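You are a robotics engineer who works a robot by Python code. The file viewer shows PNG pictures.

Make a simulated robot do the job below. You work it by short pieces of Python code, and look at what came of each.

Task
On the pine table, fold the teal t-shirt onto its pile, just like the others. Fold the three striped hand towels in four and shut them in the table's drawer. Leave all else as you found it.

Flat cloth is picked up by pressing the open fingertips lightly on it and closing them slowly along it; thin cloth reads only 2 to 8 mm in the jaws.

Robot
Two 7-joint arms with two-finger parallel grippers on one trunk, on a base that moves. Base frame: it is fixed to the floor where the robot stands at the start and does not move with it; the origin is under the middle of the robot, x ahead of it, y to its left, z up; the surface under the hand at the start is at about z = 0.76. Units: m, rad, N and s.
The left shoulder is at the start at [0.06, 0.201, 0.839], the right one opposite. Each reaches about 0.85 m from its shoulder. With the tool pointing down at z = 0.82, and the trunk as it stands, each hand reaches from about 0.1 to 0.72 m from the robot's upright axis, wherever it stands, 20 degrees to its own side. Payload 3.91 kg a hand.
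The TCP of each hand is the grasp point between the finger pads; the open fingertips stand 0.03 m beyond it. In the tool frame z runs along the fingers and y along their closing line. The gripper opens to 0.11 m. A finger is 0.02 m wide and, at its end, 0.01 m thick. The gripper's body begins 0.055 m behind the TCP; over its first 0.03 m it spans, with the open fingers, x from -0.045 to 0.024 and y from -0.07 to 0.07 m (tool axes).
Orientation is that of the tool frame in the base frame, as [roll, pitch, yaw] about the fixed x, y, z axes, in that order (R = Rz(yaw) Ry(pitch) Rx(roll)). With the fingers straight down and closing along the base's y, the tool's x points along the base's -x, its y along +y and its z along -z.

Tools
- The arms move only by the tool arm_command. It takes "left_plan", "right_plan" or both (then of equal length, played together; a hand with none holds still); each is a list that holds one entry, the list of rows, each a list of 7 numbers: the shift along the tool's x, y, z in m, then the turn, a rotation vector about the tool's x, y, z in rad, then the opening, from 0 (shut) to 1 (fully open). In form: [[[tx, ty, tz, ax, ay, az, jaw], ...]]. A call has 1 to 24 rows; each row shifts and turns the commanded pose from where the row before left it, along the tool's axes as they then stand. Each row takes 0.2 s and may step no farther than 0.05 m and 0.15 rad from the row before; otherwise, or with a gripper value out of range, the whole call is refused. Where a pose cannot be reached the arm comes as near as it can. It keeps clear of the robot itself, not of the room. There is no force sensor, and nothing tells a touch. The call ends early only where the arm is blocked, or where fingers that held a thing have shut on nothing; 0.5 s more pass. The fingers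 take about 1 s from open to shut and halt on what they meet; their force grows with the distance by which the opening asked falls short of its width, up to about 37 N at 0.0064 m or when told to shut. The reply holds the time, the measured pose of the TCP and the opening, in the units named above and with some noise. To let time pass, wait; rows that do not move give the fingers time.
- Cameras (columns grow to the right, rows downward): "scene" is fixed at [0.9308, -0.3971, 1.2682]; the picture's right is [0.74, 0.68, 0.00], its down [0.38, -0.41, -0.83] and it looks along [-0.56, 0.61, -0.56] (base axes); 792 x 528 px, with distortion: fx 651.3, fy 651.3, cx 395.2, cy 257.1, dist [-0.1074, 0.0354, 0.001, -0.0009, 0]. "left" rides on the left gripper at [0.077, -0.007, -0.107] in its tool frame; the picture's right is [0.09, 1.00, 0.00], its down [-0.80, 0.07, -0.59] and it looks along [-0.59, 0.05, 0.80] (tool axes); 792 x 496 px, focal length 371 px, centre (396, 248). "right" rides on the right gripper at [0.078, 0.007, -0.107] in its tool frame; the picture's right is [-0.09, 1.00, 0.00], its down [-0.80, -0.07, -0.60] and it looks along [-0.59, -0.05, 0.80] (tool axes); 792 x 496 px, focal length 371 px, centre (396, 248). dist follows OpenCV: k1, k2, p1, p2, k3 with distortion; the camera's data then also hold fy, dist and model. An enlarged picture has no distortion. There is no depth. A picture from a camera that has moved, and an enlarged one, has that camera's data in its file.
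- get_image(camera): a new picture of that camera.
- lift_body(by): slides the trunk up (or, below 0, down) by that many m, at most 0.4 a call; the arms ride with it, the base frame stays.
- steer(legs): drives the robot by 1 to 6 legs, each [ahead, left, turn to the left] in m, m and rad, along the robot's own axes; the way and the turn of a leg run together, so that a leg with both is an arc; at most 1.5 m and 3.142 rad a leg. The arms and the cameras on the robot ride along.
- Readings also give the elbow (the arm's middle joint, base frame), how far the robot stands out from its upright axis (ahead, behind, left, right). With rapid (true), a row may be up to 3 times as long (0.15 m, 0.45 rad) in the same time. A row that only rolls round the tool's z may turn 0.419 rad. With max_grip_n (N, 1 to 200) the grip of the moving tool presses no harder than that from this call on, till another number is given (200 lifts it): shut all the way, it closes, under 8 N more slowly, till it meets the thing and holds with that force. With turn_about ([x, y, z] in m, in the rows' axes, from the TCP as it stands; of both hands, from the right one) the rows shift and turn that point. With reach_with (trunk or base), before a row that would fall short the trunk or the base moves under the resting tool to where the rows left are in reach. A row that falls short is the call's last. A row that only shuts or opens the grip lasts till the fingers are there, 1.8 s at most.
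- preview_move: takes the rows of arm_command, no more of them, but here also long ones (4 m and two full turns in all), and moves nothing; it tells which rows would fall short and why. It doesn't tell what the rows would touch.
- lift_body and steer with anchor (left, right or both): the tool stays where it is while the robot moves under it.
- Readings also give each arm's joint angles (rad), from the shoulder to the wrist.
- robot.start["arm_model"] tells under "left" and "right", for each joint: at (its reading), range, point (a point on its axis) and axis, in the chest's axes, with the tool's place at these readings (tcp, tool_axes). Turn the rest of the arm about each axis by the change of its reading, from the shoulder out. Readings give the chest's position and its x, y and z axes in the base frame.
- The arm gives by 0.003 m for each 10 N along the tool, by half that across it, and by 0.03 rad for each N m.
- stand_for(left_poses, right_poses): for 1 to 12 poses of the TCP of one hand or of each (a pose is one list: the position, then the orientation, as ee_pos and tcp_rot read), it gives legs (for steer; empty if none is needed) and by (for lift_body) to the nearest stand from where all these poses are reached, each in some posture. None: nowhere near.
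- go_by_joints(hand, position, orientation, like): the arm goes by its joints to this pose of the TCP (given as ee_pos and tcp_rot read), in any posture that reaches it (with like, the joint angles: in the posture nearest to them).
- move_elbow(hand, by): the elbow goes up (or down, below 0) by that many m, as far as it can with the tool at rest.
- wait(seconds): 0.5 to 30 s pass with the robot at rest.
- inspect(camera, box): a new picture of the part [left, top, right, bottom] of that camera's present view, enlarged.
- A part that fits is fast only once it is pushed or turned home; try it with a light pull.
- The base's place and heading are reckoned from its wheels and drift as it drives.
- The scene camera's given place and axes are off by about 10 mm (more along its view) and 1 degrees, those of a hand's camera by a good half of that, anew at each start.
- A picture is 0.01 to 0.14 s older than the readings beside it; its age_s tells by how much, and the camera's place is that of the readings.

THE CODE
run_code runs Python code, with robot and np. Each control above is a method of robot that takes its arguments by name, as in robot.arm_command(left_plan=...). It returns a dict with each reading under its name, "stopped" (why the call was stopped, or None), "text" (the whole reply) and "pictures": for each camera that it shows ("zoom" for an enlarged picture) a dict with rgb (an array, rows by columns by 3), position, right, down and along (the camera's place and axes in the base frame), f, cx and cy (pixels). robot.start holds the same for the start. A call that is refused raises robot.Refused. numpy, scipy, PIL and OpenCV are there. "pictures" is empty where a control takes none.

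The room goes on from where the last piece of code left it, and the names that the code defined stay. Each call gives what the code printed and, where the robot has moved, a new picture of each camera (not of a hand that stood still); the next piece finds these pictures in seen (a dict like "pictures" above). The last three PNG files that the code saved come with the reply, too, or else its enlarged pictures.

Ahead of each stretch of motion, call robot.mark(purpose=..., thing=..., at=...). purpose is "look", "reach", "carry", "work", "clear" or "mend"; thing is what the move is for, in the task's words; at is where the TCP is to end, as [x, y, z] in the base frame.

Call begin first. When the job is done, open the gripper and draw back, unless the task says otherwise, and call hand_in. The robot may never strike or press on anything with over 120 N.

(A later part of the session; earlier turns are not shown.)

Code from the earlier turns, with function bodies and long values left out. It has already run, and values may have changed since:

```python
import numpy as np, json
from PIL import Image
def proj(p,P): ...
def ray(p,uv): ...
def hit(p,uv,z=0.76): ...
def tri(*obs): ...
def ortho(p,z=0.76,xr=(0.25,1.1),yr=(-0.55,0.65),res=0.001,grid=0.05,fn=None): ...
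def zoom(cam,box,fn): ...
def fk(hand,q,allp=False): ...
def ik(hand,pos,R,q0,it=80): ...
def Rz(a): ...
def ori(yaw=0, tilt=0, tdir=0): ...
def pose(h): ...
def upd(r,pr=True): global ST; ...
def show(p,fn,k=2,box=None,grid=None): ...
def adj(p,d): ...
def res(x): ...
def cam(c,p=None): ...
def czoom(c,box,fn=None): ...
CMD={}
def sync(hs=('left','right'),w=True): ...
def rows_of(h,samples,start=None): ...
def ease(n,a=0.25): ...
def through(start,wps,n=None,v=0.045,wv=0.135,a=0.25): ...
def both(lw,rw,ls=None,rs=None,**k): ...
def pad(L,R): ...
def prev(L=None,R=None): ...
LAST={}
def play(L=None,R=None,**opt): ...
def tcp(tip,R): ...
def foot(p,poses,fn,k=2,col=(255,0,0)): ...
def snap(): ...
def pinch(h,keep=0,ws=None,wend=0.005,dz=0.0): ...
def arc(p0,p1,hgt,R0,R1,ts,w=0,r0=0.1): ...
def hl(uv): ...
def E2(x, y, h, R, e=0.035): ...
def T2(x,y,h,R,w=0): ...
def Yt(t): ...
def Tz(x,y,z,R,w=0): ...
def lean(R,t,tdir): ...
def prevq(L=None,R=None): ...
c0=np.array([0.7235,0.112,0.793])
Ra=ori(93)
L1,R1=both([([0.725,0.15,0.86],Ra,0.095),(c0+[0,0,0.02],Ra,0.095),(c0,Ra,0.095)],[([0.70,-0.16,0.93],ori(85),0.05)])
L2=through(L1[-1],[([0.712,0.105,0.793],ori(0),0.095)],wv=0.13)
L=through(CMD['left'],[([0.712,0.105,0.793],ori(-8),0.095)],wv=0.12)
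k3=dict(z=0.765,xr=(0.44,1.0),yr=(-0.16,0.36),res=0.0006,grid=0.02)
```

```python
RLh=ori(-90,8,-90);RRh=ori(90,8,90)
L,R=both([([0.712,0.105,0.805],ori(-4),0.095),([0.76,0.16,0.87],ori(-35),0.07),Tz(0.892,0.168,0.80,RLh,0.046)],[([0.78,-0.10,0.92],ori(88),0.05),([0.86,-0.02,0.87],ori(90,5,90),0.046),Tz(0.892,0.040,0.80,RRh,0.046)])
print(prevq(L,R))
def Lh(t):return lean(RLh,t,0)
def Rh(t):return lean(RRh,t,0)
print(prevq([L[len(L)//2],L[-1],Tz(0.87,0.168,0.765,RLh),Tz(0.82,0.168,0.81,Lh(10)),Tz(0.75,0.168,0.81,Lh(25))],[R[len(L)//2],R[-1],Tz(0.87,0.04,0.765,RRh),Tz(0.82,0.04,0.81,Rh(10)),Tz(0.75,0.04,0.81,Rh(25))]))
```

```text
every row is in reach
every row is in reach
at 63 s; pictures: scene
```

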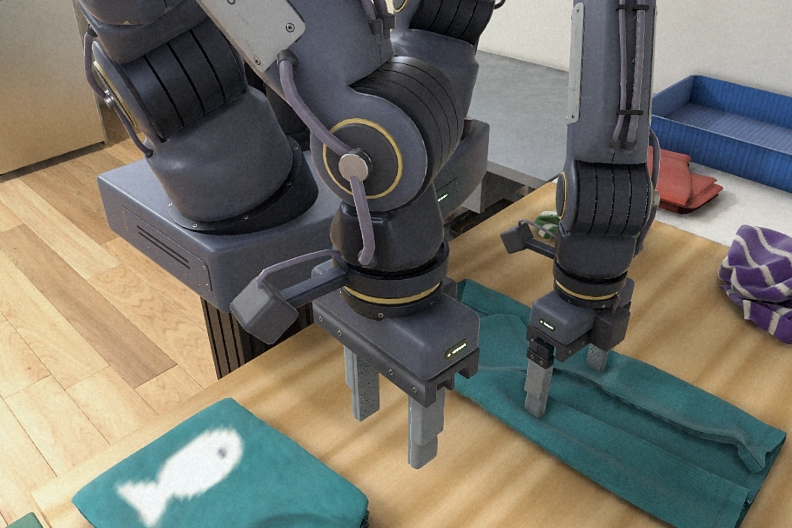

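```python
robot.mark(purpose='reach',thing='teal t-shirt, hem corners',at=[0.892,0.168,0.795])
play(L,R);snap()
k2=dict(z=0.765,xr=(0.70,1.0),yr=(-0.05,0.26),res=0.0005,grid=0.02)
a=ortho(LAST['left'],**k2);b=ortho(LAST['right'],**k2)
Image.fromarray(np.hstack([a,b])).save('a.png');ortho(LAST['scene'],fn='b.png',**k3);
```

```text
t 66.9 stop None | L [0.8909, 0.1725, 0.8289] 0.0462 | R [0.8916, 0.0366, 0.83] 0.0478
   left err mm [-1.1  0.3 -0.8] rot [-0.1  0.1  0.2]
   right err mm [-0.4  0.8  0.3] rot [ 0.  -0.1 -0. ]
at 67 s; pictures: scene, right, left, a.png, b.png
```

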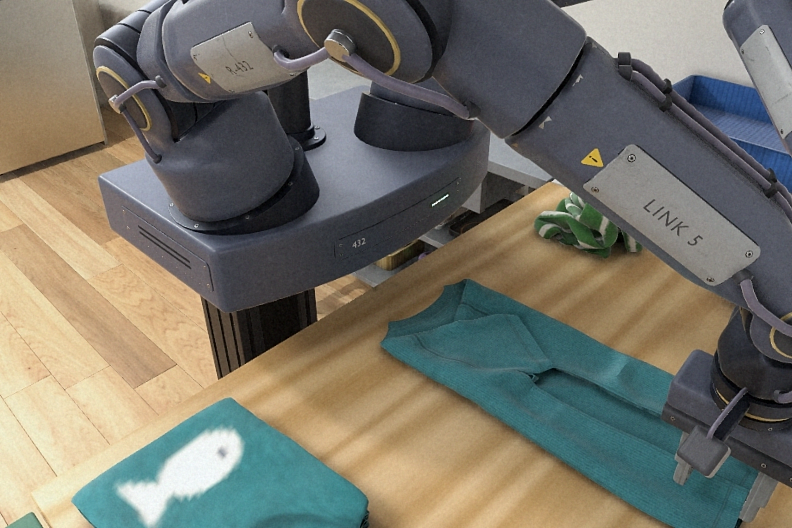

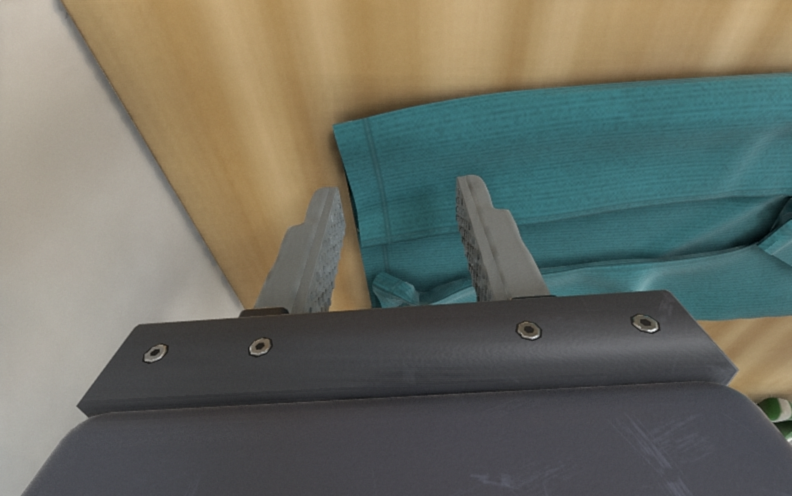

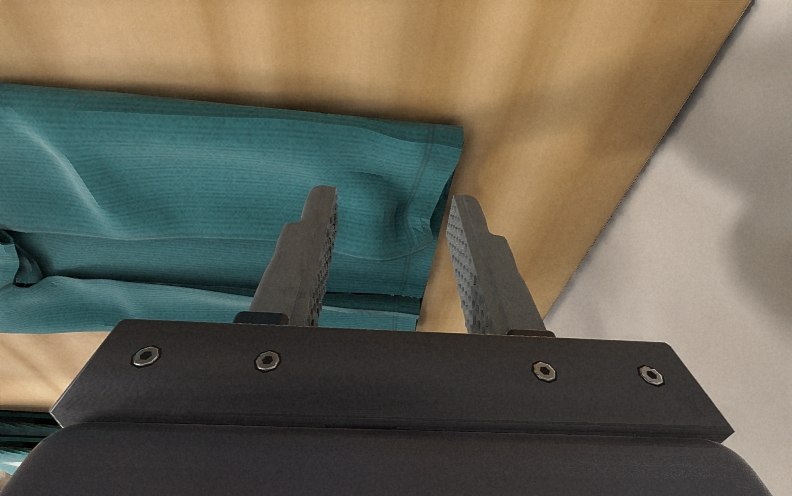

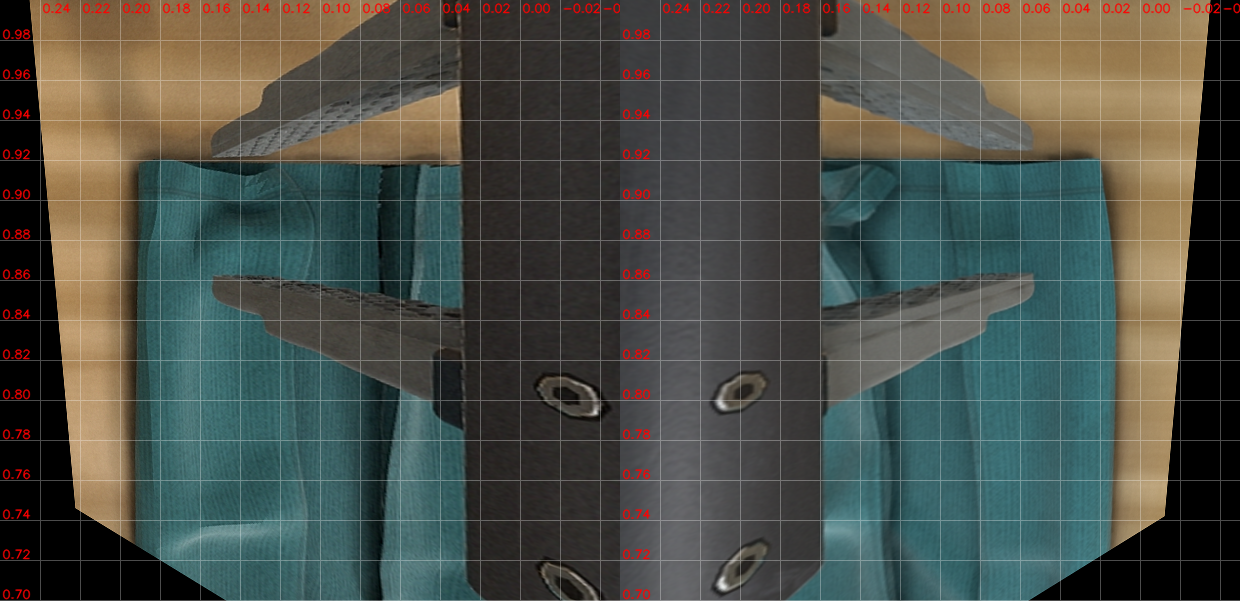

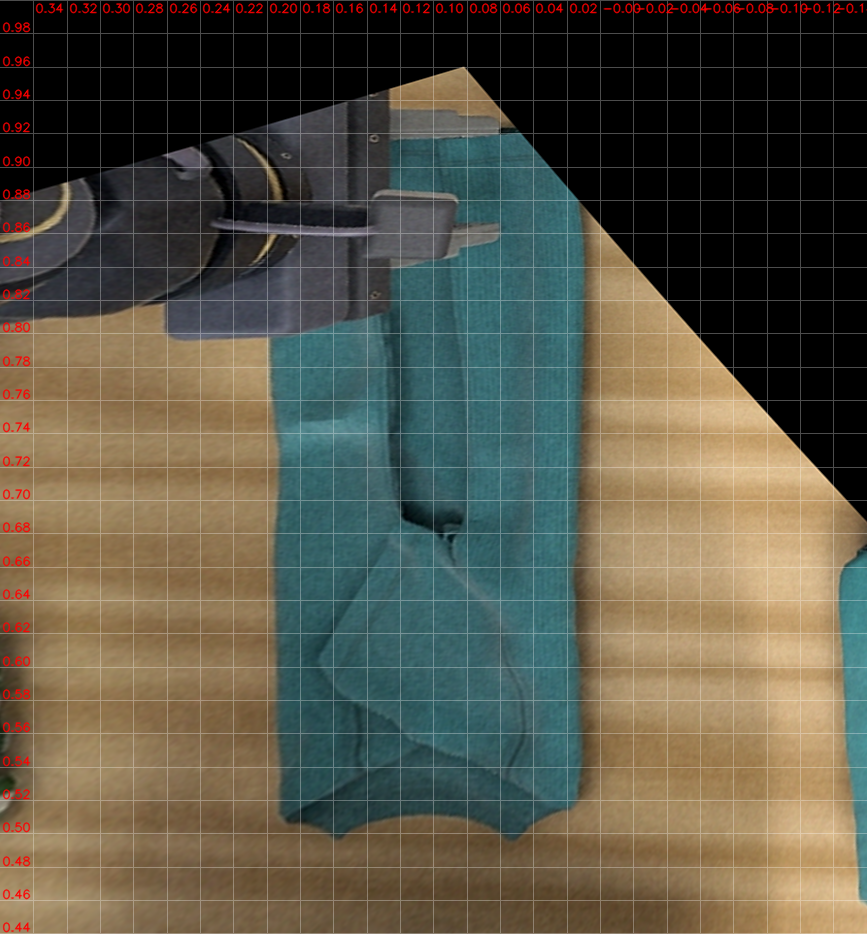

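```python
L,R=both([Tz(0.892,0.168,0.775,RLh,0.046),Tz(0.892,0.168,0.763,RLh,0.046)],[Tz(0.892,0.042,0.775,RRh,0.046),Tz(0.892,0.042,0.763,RRh,0.046)],v=0.018)
play(L,R)
robot.mark(purpose='work',thing='teal t-shirt, pinch hem corners',at=[0.872,0.172,0.795])
play(pinch('left',keep=-1),pinch('right',keep=1));snap()
czoom('left',[270,90,570,290],'a.png');czoom('right',[270,90,570,290],'b.png');
```

```text
t 68.1 stop None | L [0.8912, 0.1717, 0.7953] 0.0462 | R [0.8913, 0.0385, 0.7951] 0.0449
   left err mm [-0.8 -0.5  2.6] rot [-0.1 -0.2  0.2]
   right err mm [-0.7  0.7  2.4] rot [ 0.  -0.1 -0. ]
t 70.2 stop None | L [0.8731, 0.1719, 0.7955] 0.0065 | R [0.8725, 0.0385, 0.7951] 0.0068
   left err mm [ 1.6 -0.3  2.8] rot [ 0.1 -0.4  0.1]
   right err mm [1.  0.7 2.4] rot [ 0.2 -0.5 -0.1]
at 70 s; pictures: scene, right, left, a.png, b.png
```

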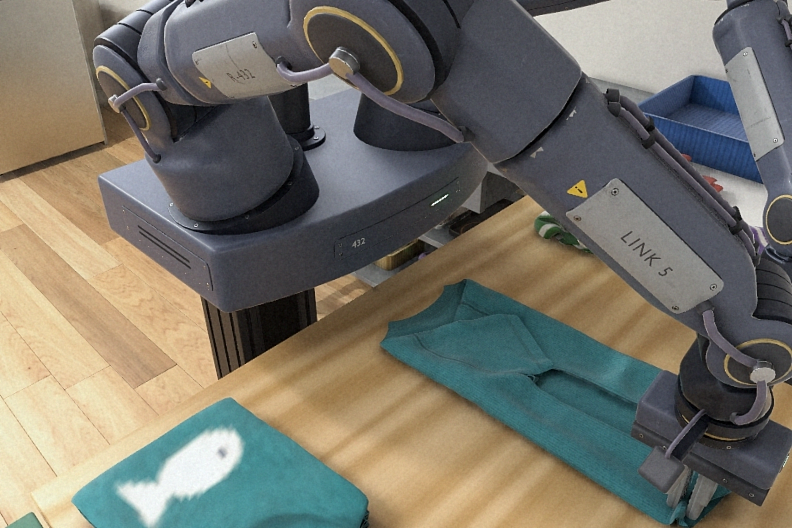

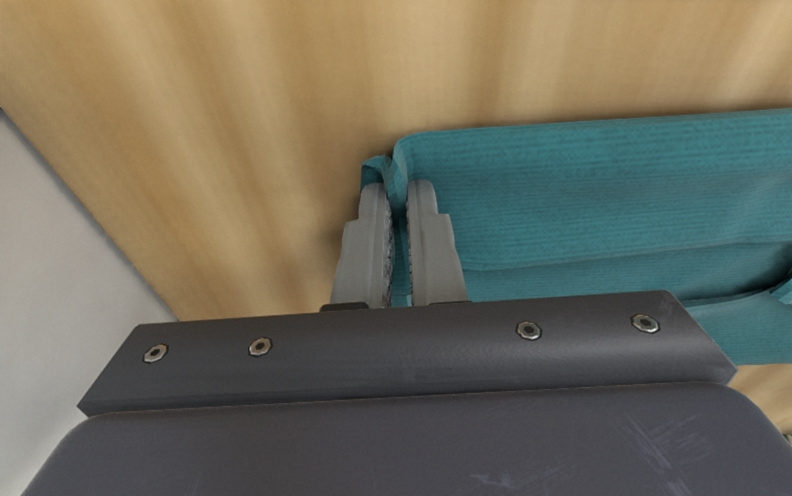

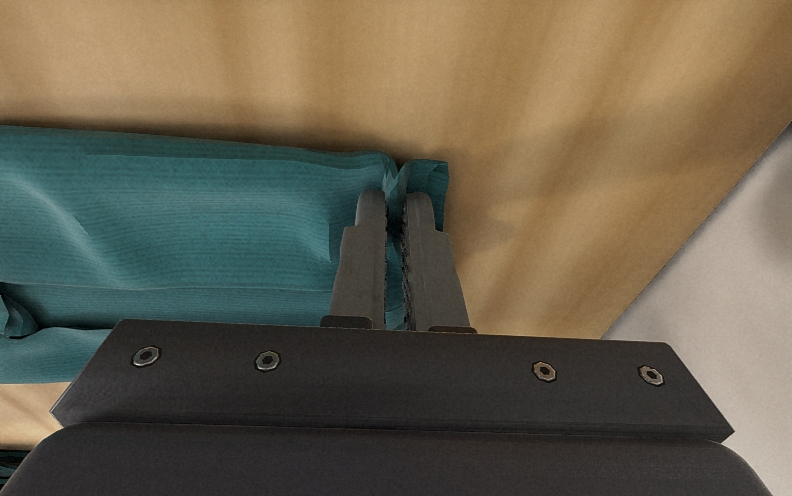

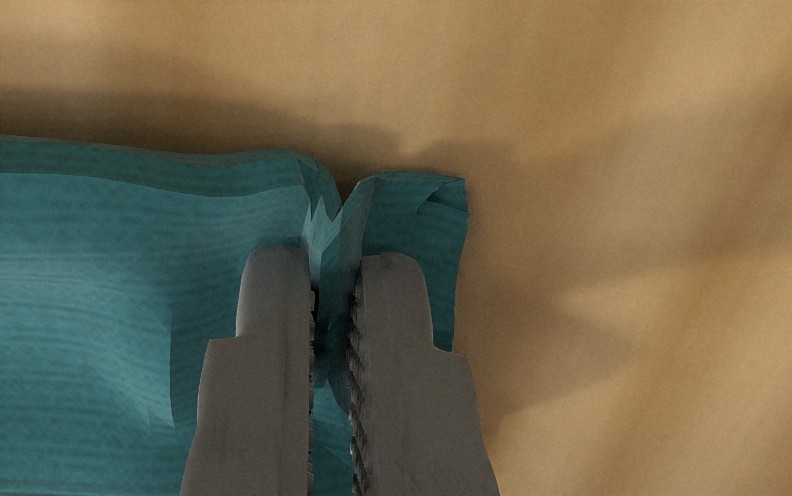

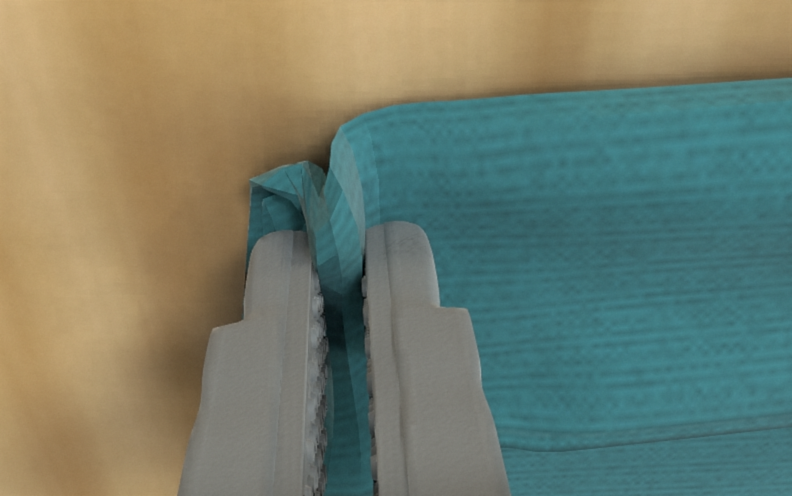

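```python
L,R=both([T2(0.868,0.168,0.035,Lh(3)),T2(0.835,0.168,0.066,Lh(12)),T2(0.78,0.168,0.062,Lh(28))],[T2(0.868,0.042,0.035,Rh(3)),T2(0.835,0.042,0.066,Rh(12)),T2(0.78,0.042,0.062,Rh(28))],v=0.03)
print(prevq(L,R))
robot.mark(purpose='work',thing='teal t-shirt, fold hem up to collar',at=[0.545,0.168,0.81])
play(L,R);snap();
```

```text
every row is in reach
t 72.5 stop None | L [0.765, 0.1721, 0.8505] 0.0061 | R [0.7657, 0.0384, 0.8508] 0.0064
   left err mm [-1.1 -0.1  0.3] rot [0.1 0.1 0.2]
   right err mm [-0.4  0.6  0.6] rot [0.  0.4 0. ]
at 73 s; pictures: scene, right, left
```

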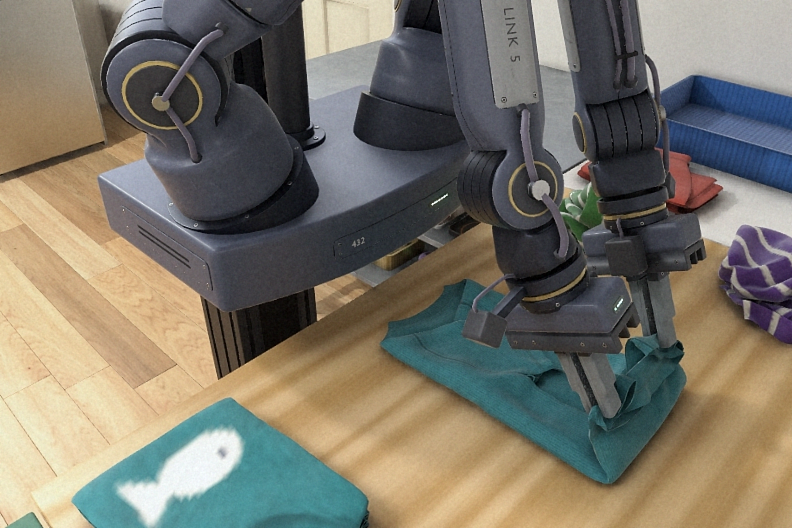

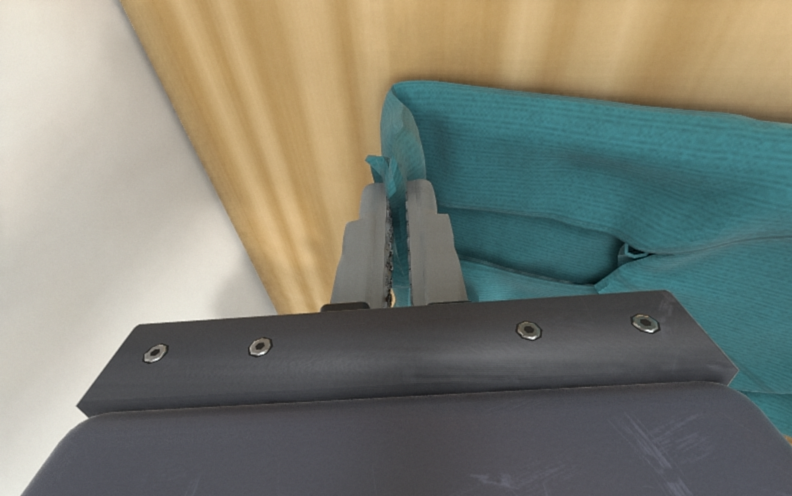

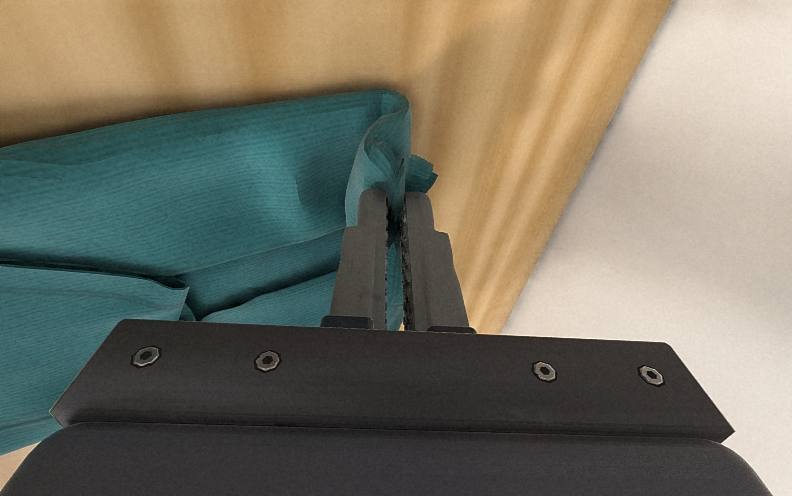

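```python
r=upd(robot.steer(legs=[[-0.17,0,0]]));print(r['robot x, y, heading']);sync(w=False);snap()
ortho(LAST['scene'],fn='a.png',**k3);
```

```text
t 74.2 stop None | L [0.5944, 0.1719, 0.8512] 0.0061 | R [0.5939, 0.0384, 0.8515] 0.0064
[0.1286, 0.1016, 0.003]
at 75 s; pictures: scene, right, left, a.png
```

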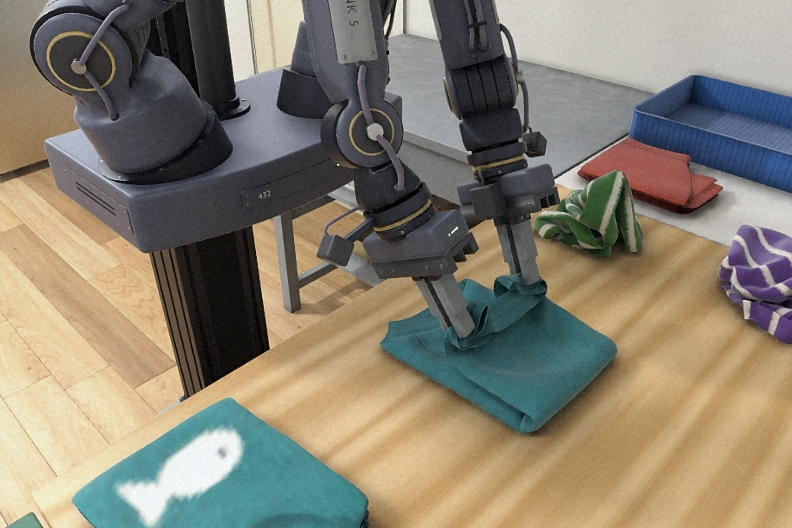

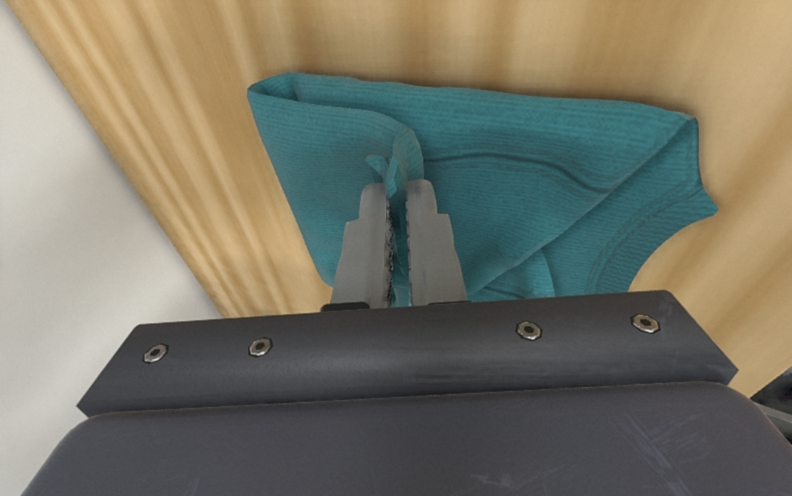

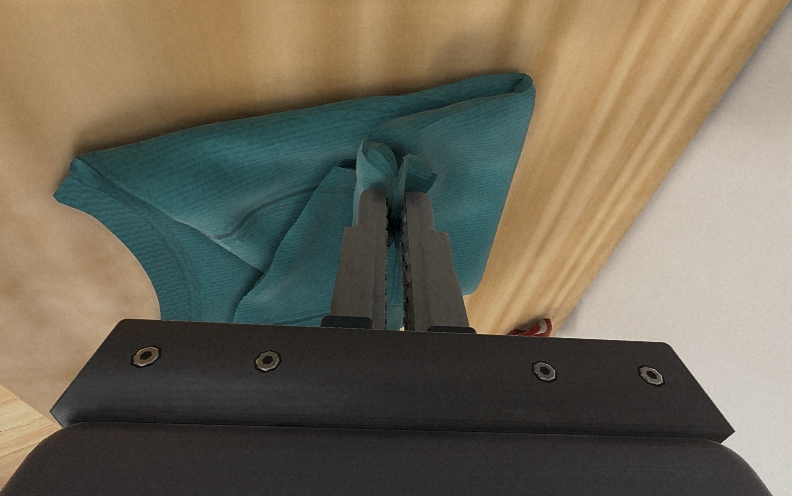

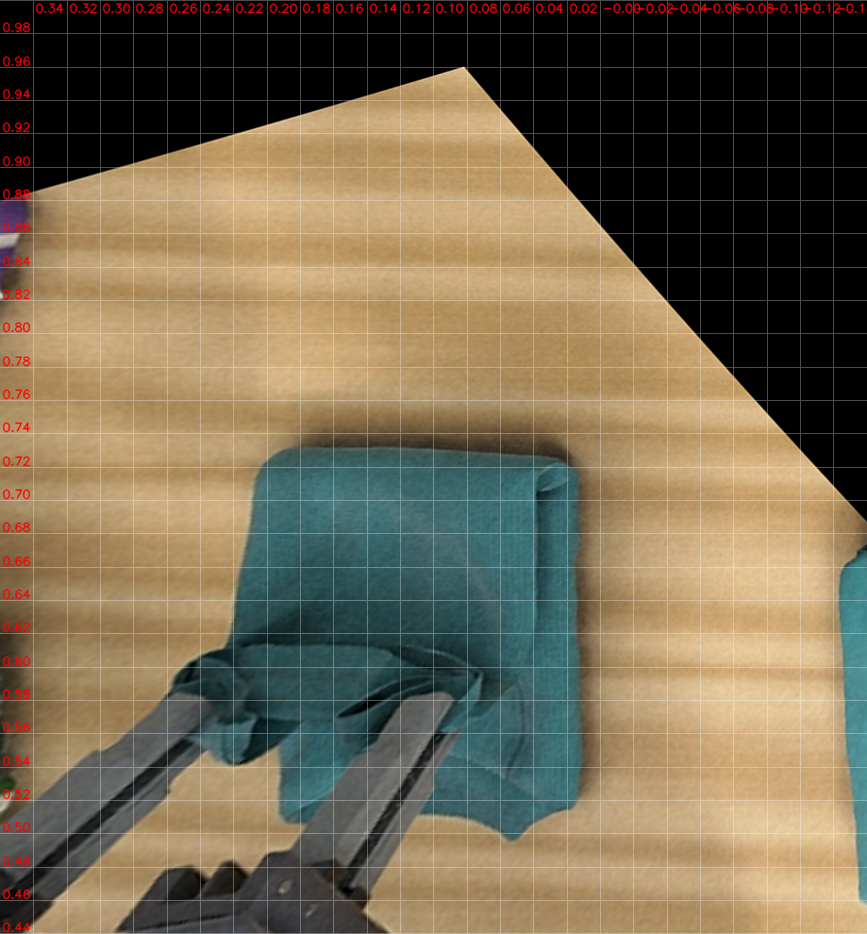

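```python
L,R=both([T2(0.58,0.168,0.038,Lh(36)),T2(0.564,0.168,0.023,Lh(42))],[T2(0.58,0.041,0.038,Rh(36)),T2(0.566,0.041,0.023,Rh(42))],v=0.02)
print(prevq(L,R))
play(L,R);snap()
k2=dict(z=0.768,xr=(0.46,0.78),yr=(-0.04,0.26),res=0.0006,grid=0.02)
Image.fromarray(np.hstack([ortho(LAST[c],**k2) for c in('left','scene','right')])).save('a.png')
```

```text
every row is in reach
t 77.6 stop None | L [0.5461, 0.1719, 0.8057] 0.0054 | R [0.5478, 0.0369, 0.806] 0.0064
   left err mm [ 2.  -0.3 -1.4] rot [ 0.1  0.5 -0.1]
   right err mm [ 1.7  0.1 -1.1] rot [-0.2  0.1  0.1]
at 78 s; pictures: scene, right, left, a.png
```

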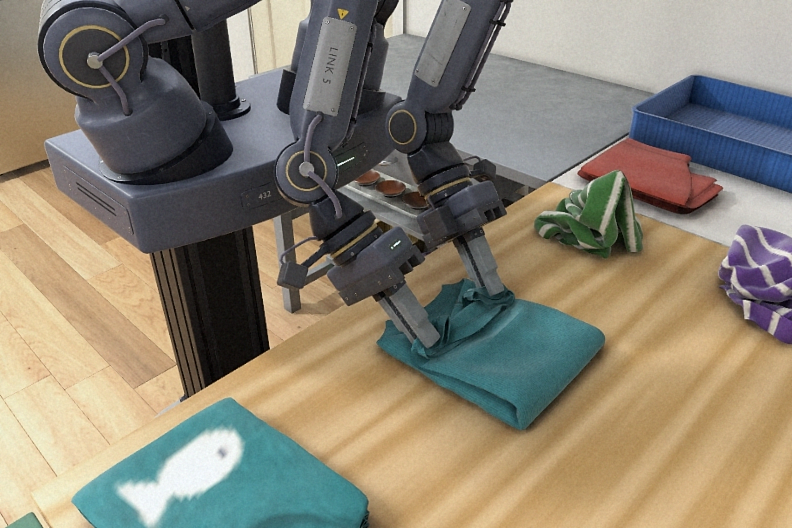

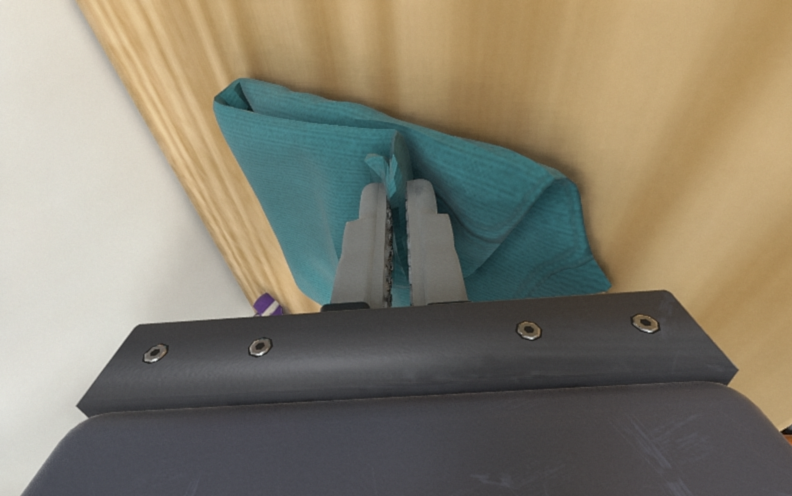

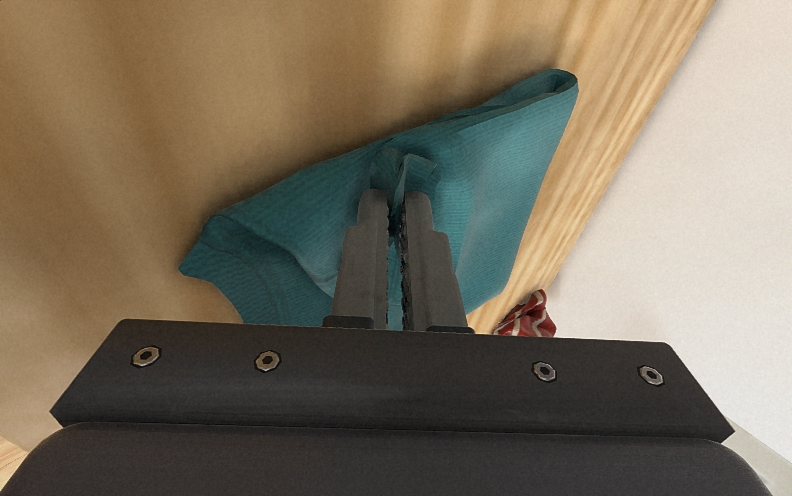

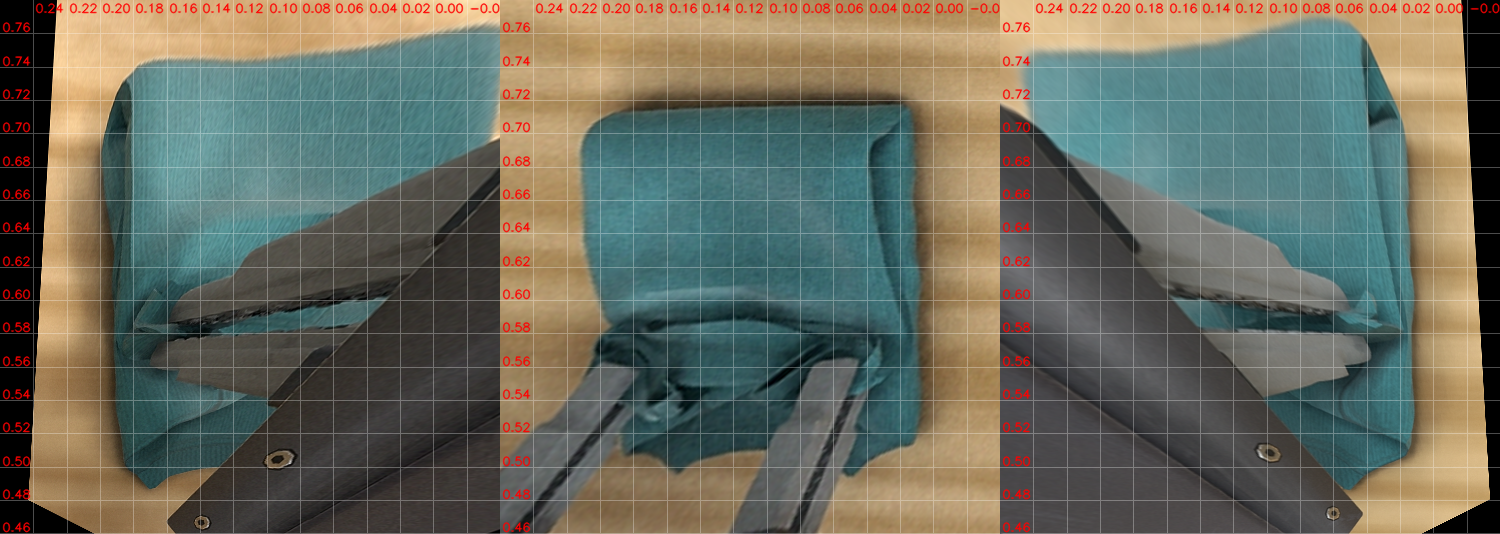

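```python
L=[(CMD['left'][0],CMD['left'][1],0.022)];R=[(CMD['right'][0],CMD['right'][1],0.022)]
L2,R2=both([T2(0.545,0.168,0.042,Lh(36),0.024),T2(0.565,0.166,0.075,Lh(16),0.02),T2(0.63,0.163,0.06,Lh(0),0.0)],[T2(0.547,0.041,0.042,Rh(36),0.024),T2(0.565,0.043,0.075,Rh(16),0.02),T2(0.63,0.046,0.06,Rh(0),0.0)],L[-1],R[-1],v=0.035)
print(prevq(L+L2,R+R2))
robot.mark(purpose='clear',thing='teal t-shirt, hem',at=L2[-1][0].tolist())
play(L+L2,R+R2);snap()
zs=czoom('scene',[360,260,620,440],'a.png')
```

```text
every row is in reach
t 84.6 stop None | L [0.6324, 0.1668, 0.8505] 0.0 | R [0.6323, 0.0404, 0.8501] 0.0
   left err mm [ 2.4 -0.4 -1.2] rot [ 0.2  0.3 -0.1]
   right err mm [ 2.3 -1.4 -1.6] rot [ 0.1  0.2 -0.2]
at 85 s; pictures: scene, right, left, a.png
```

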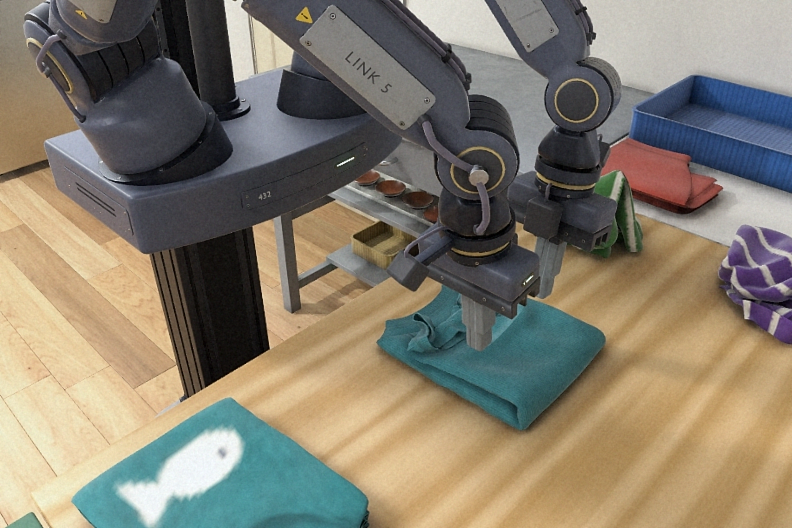

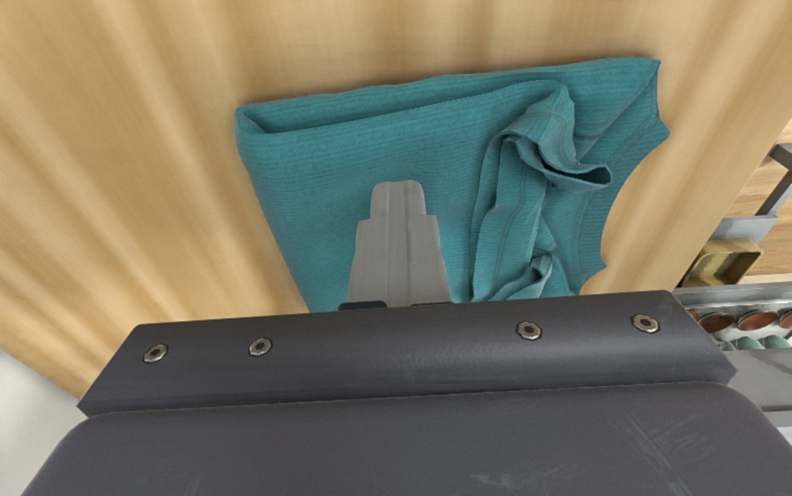

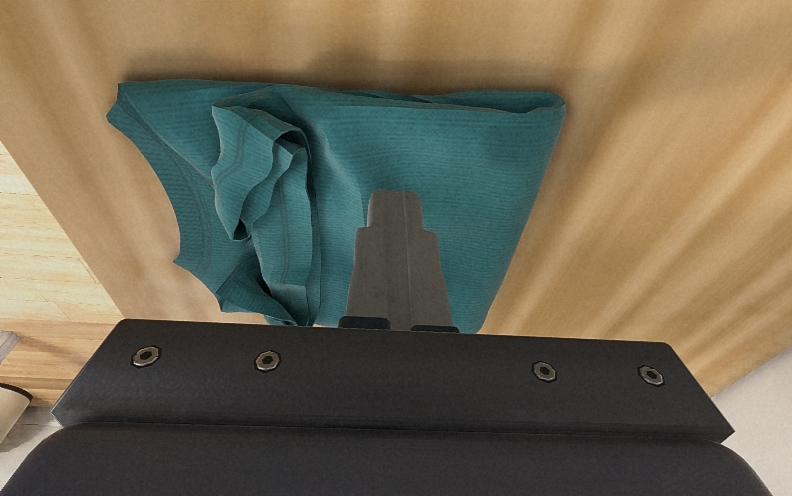

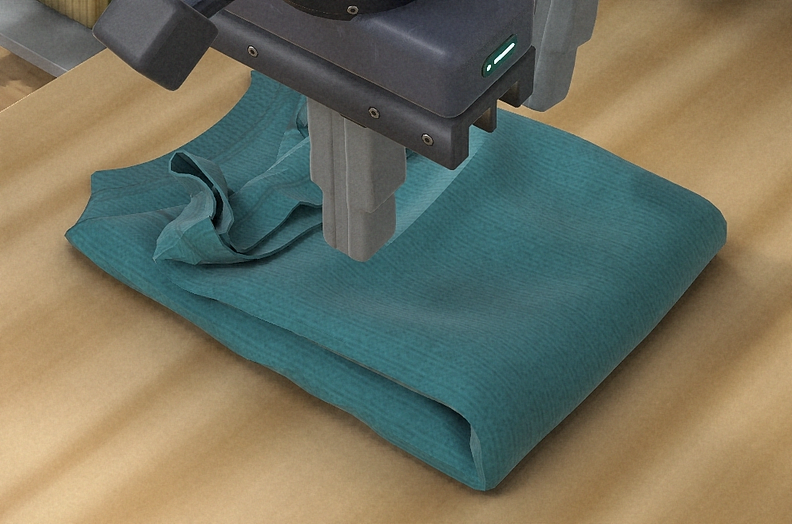

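```python
sync(w=False)
zr=czoom('right',[420,60,660,300],'a.png');zl=czoom('left',[180,70,400,330],'b.png')
print('corner R',tri((zs,(154,259)),(LAST['right'],(566,86))))
print('flap tip R',tri((zs,(177,153)),(LAST['right'],(611,175))))
print('hem R',tri((zs,(262,259)),(LAST['right'],(499,136))))
print('foldtop R',tri((zs,(478,430)),(LAST['right'],(238,122))),tri((zs,(722,222)),(LAST['left'],(562,108))))
```

```text
corner R (array([0.553 , 0.0231, 0.7713]), [0.0009, 0.0009])
flap tip R (array([0.5279, 0.0638, 0.7881]), [0.0016, 0.0016])
hem R (array([0.583 , 0.0492, 0.7706]), [0.0043, 0.0043])
foldtop R (array([0.7055, 0.0222, 0.7825]), [0.002, 0.002]) (array([0.7083, 0.193 , 0.7738]), [0.002, 0.002])
at 85 s; pictures: a.png, b.png
```

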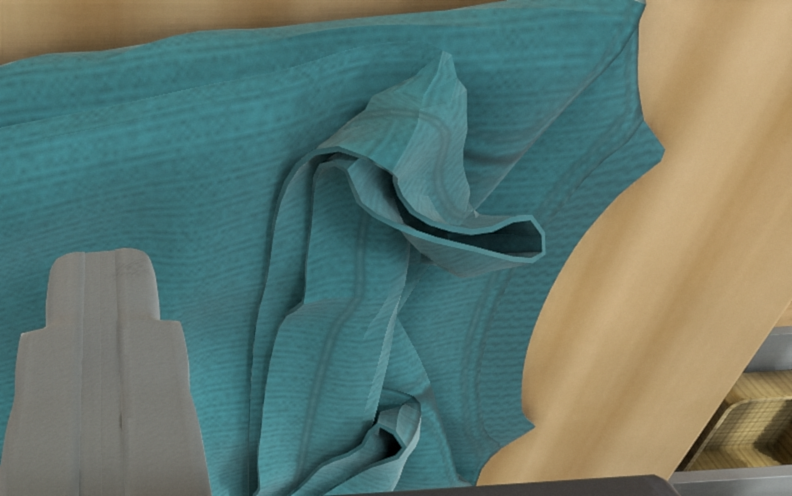

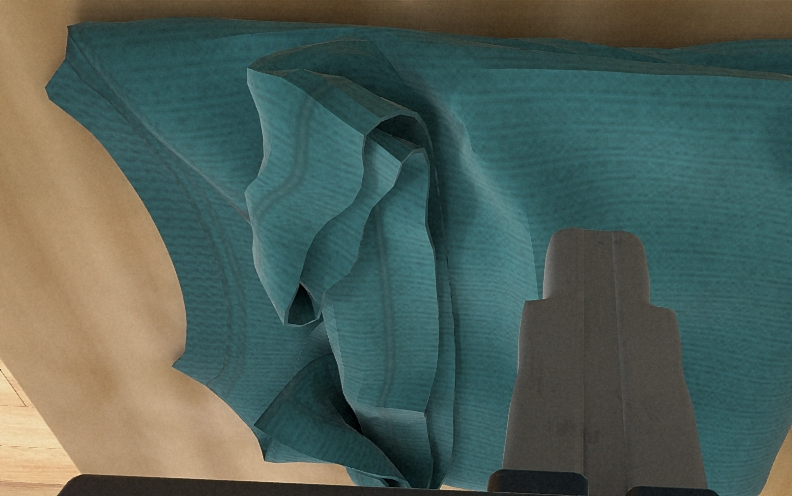

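```python
La=ori(-90,13,-90);Ra=ori(90,13,90)
L1,R1=both([Tz(0.602,0.158,0.795,La),Tz(0.598,0.158,0.7785,La)],[Tz(0.602,0.052,0.795,Ra),Tz(0.598,0.052,0.7765,Ra)],v=0.02)
L2,R2=both([Tz(0.56,0.158,0.7775,La),Tz(0.515,0.158,0.7745,La),Tz(0.497,0.158,0.782,La)],[Tz(0.56,0.052,0.776,Ra),Tz(0.515,0.052,0.7735,Ra),Tz(0.497,0.052,0.782,Ra)],L1[-1],R1[-1],v=0.018,a=0.1)
L3,R3=both([Tz(0.51,0.165,0.82,La),Tz(0.61,0.175,0.86,RLh,0.03)],[Tz(0.51,0.045,0.82,Ra),Tz(0.61,0.035,0.86,RRh,0.03)],L2[-1],R2[-1])
print(len(L1+L2+L3),prevq(L1+L2+L3,R1+R2+R3))
robot.mark(purpose='work',thing='teal t-shirt, smooth the hem',at=L2[-1][0].tolist())
play(L1+L2+L3,R1+R2+R3);snap()
zs=czoom('scene',[360,260,620,440],'a.png')
```

```text
15 every row is in reach
t 88.2 stop None | L [0.609, 0.1792, 0.8898] 0.0299 | R [0.6093, 0.0311, 0.8905] 0.0304
   left err mm [-1.   0.   0.1] rot [-0.3  0.  -0.1]
   right err mm [-0.7  0.3  0.8] rot [ 0.1 -0.1 -0. ]
at 88 s; pictures: scene, right, left, a.png
```

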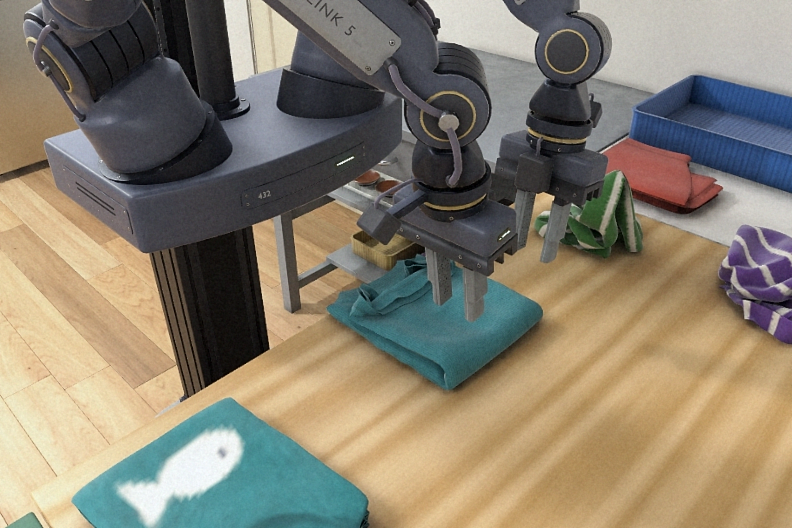

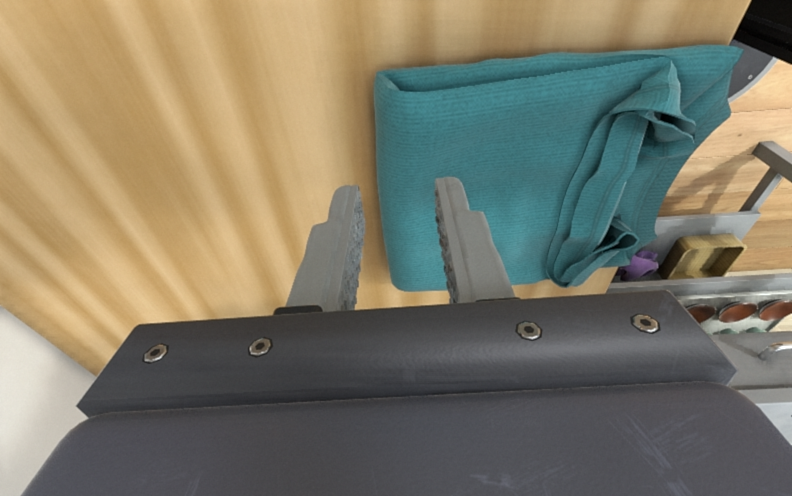

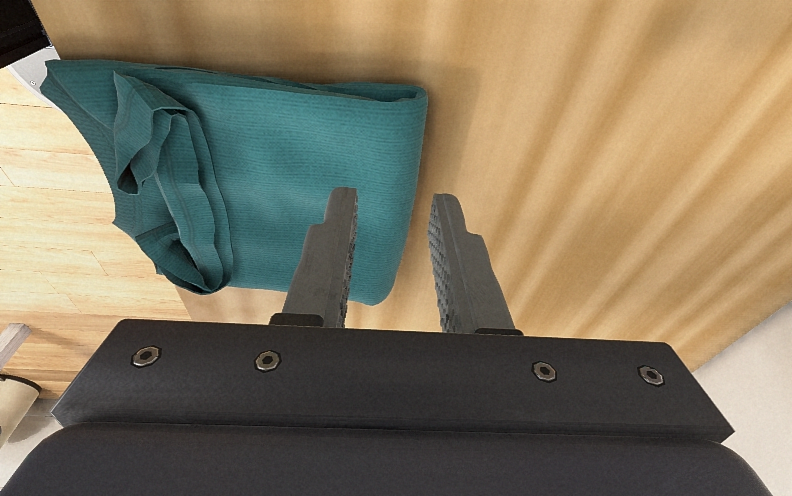

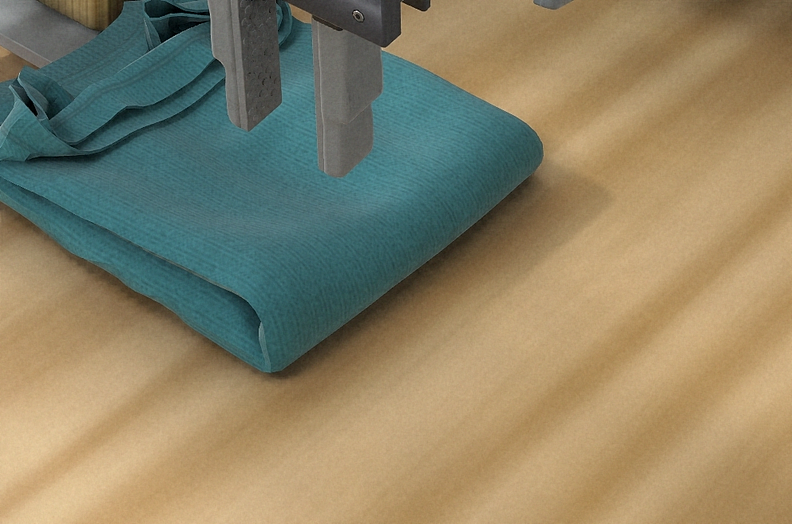

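```python
k2=dict(z=0.775,xr=(0.36,0.68),yr=(-0.04,0.26),res=0.0006,grid=0.02)
Image.fromarray(np.hstack([ortho(LAST[c],**k2) for c in('left','scene','right')])).save('a.png')
zr=czoom('right',[520,40,760,300],'b.png');zs=czoom('scene',[320,240,480,360],'c.png')
```

```text
at 88 s; pictures: a.png, b.png, c.png
```

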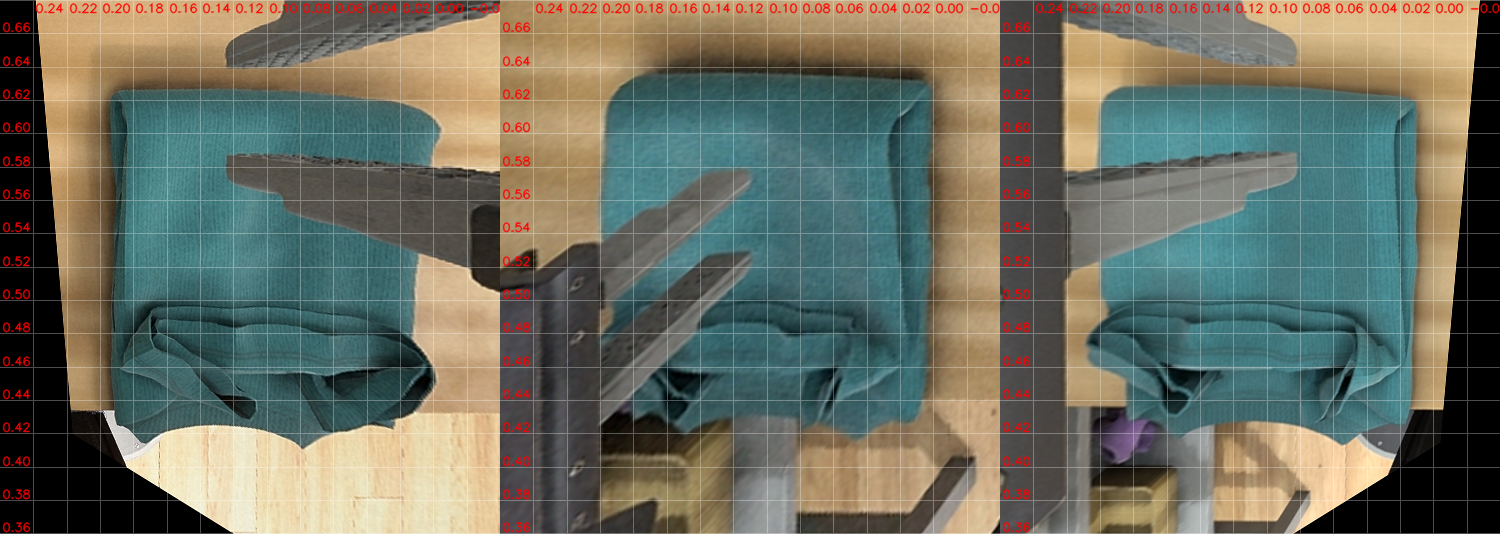

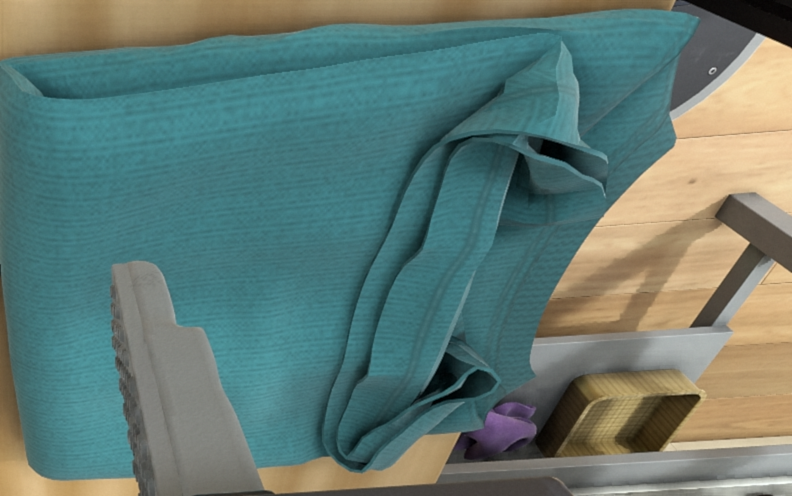

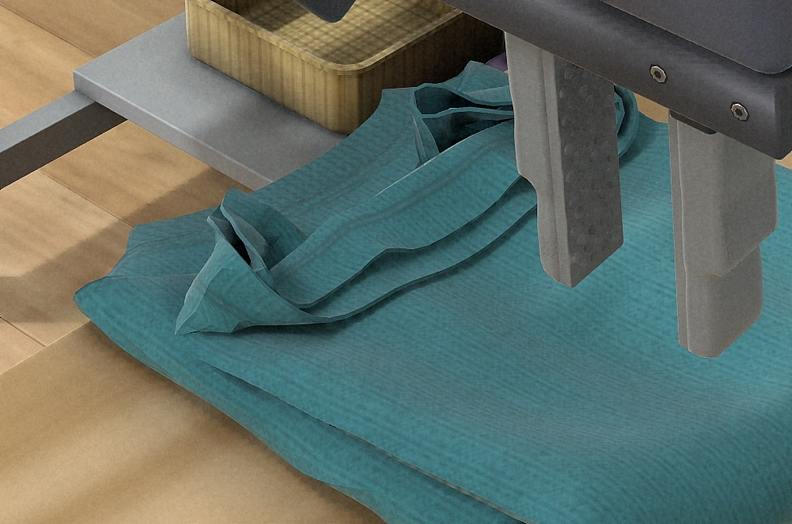

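```python
La=ori(-90,25,-90);Ra=ori(0,10,0)
L1,R1=both([Tz(0.59,0.16,0.85,ori(-90,18,-90),0.03),Tz(0.585,0.115,0.80,La,0.03),Tz(0.585,0.115,0.774,La,0.03)],[Tz(0.55,0.0,0.86,ori(45,5,45),0.06),Tz(0.513,0.09,0.815,Ra,0.072),Tz(0.513,0.104,0.779,Ra,0.072)])
L2,R2=both([Tz(0.675,0.115,0.774,La,0.03)],[Tz(0.505,0.104,0.775,Ra,0.072)],L1[-1],R1[-1],v=0.015)
print(len(L1+L2),prevq(L1+L2,R1+R2))
```

```text
22 every row is in reach
at 88 s; pictures: scene
```

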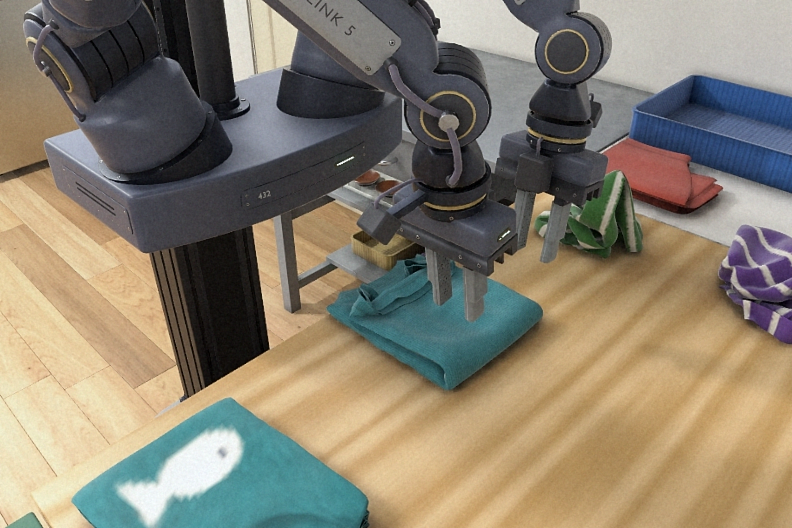

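```python
La=lean(ori(-90,20,-90),-16,0);Ra=ori(0,18,0)
L1,R1=both([Tz(0.605,0.16,0.85,lean(ori(-90,15,-90),-8,0),0.01),Tz(0.595,0.112,0.80,La,0.0),Tz(0.595,0.112,0.773,La,0.0)],[Tz(0.53,0.0,0.86,ori(45,9,30),0.06),Tz(0.512,0.09,0.815,Ra,0.072),Tz(0.512,0.104,0.7795,Ra,0.072)])
L2,R2=both([Tz(0.685,0.112,0.773,La,0.0)],[Tz(0.505,0.104,0.776,Ra,0.072)],L1[-1],R1[-1],v=0.015)
t=prevq(L1+L2,R1+R2);print(t)
if t.startswith('every'):
    robot.mark(purpose='mend',thing='teal t-shirt, comb out the hem',at=L2[-1][0].tolist())
    play(L1,R1);snap()
```

```text
every row is in reach
t 91.7 stop None | L [0.603, 0.1224, 0.8006] 0.0 | R [0.5023, 0.1056, 0.8083] 0.0718
   left err mm [0.2 0.1 0.5] rot [-0.3 -0.2  0. ]
   right err mm [-0.4  1.6  0.3] rot [0.  0.1 0. ]
at 92 s; pictures: scene, right, left
```

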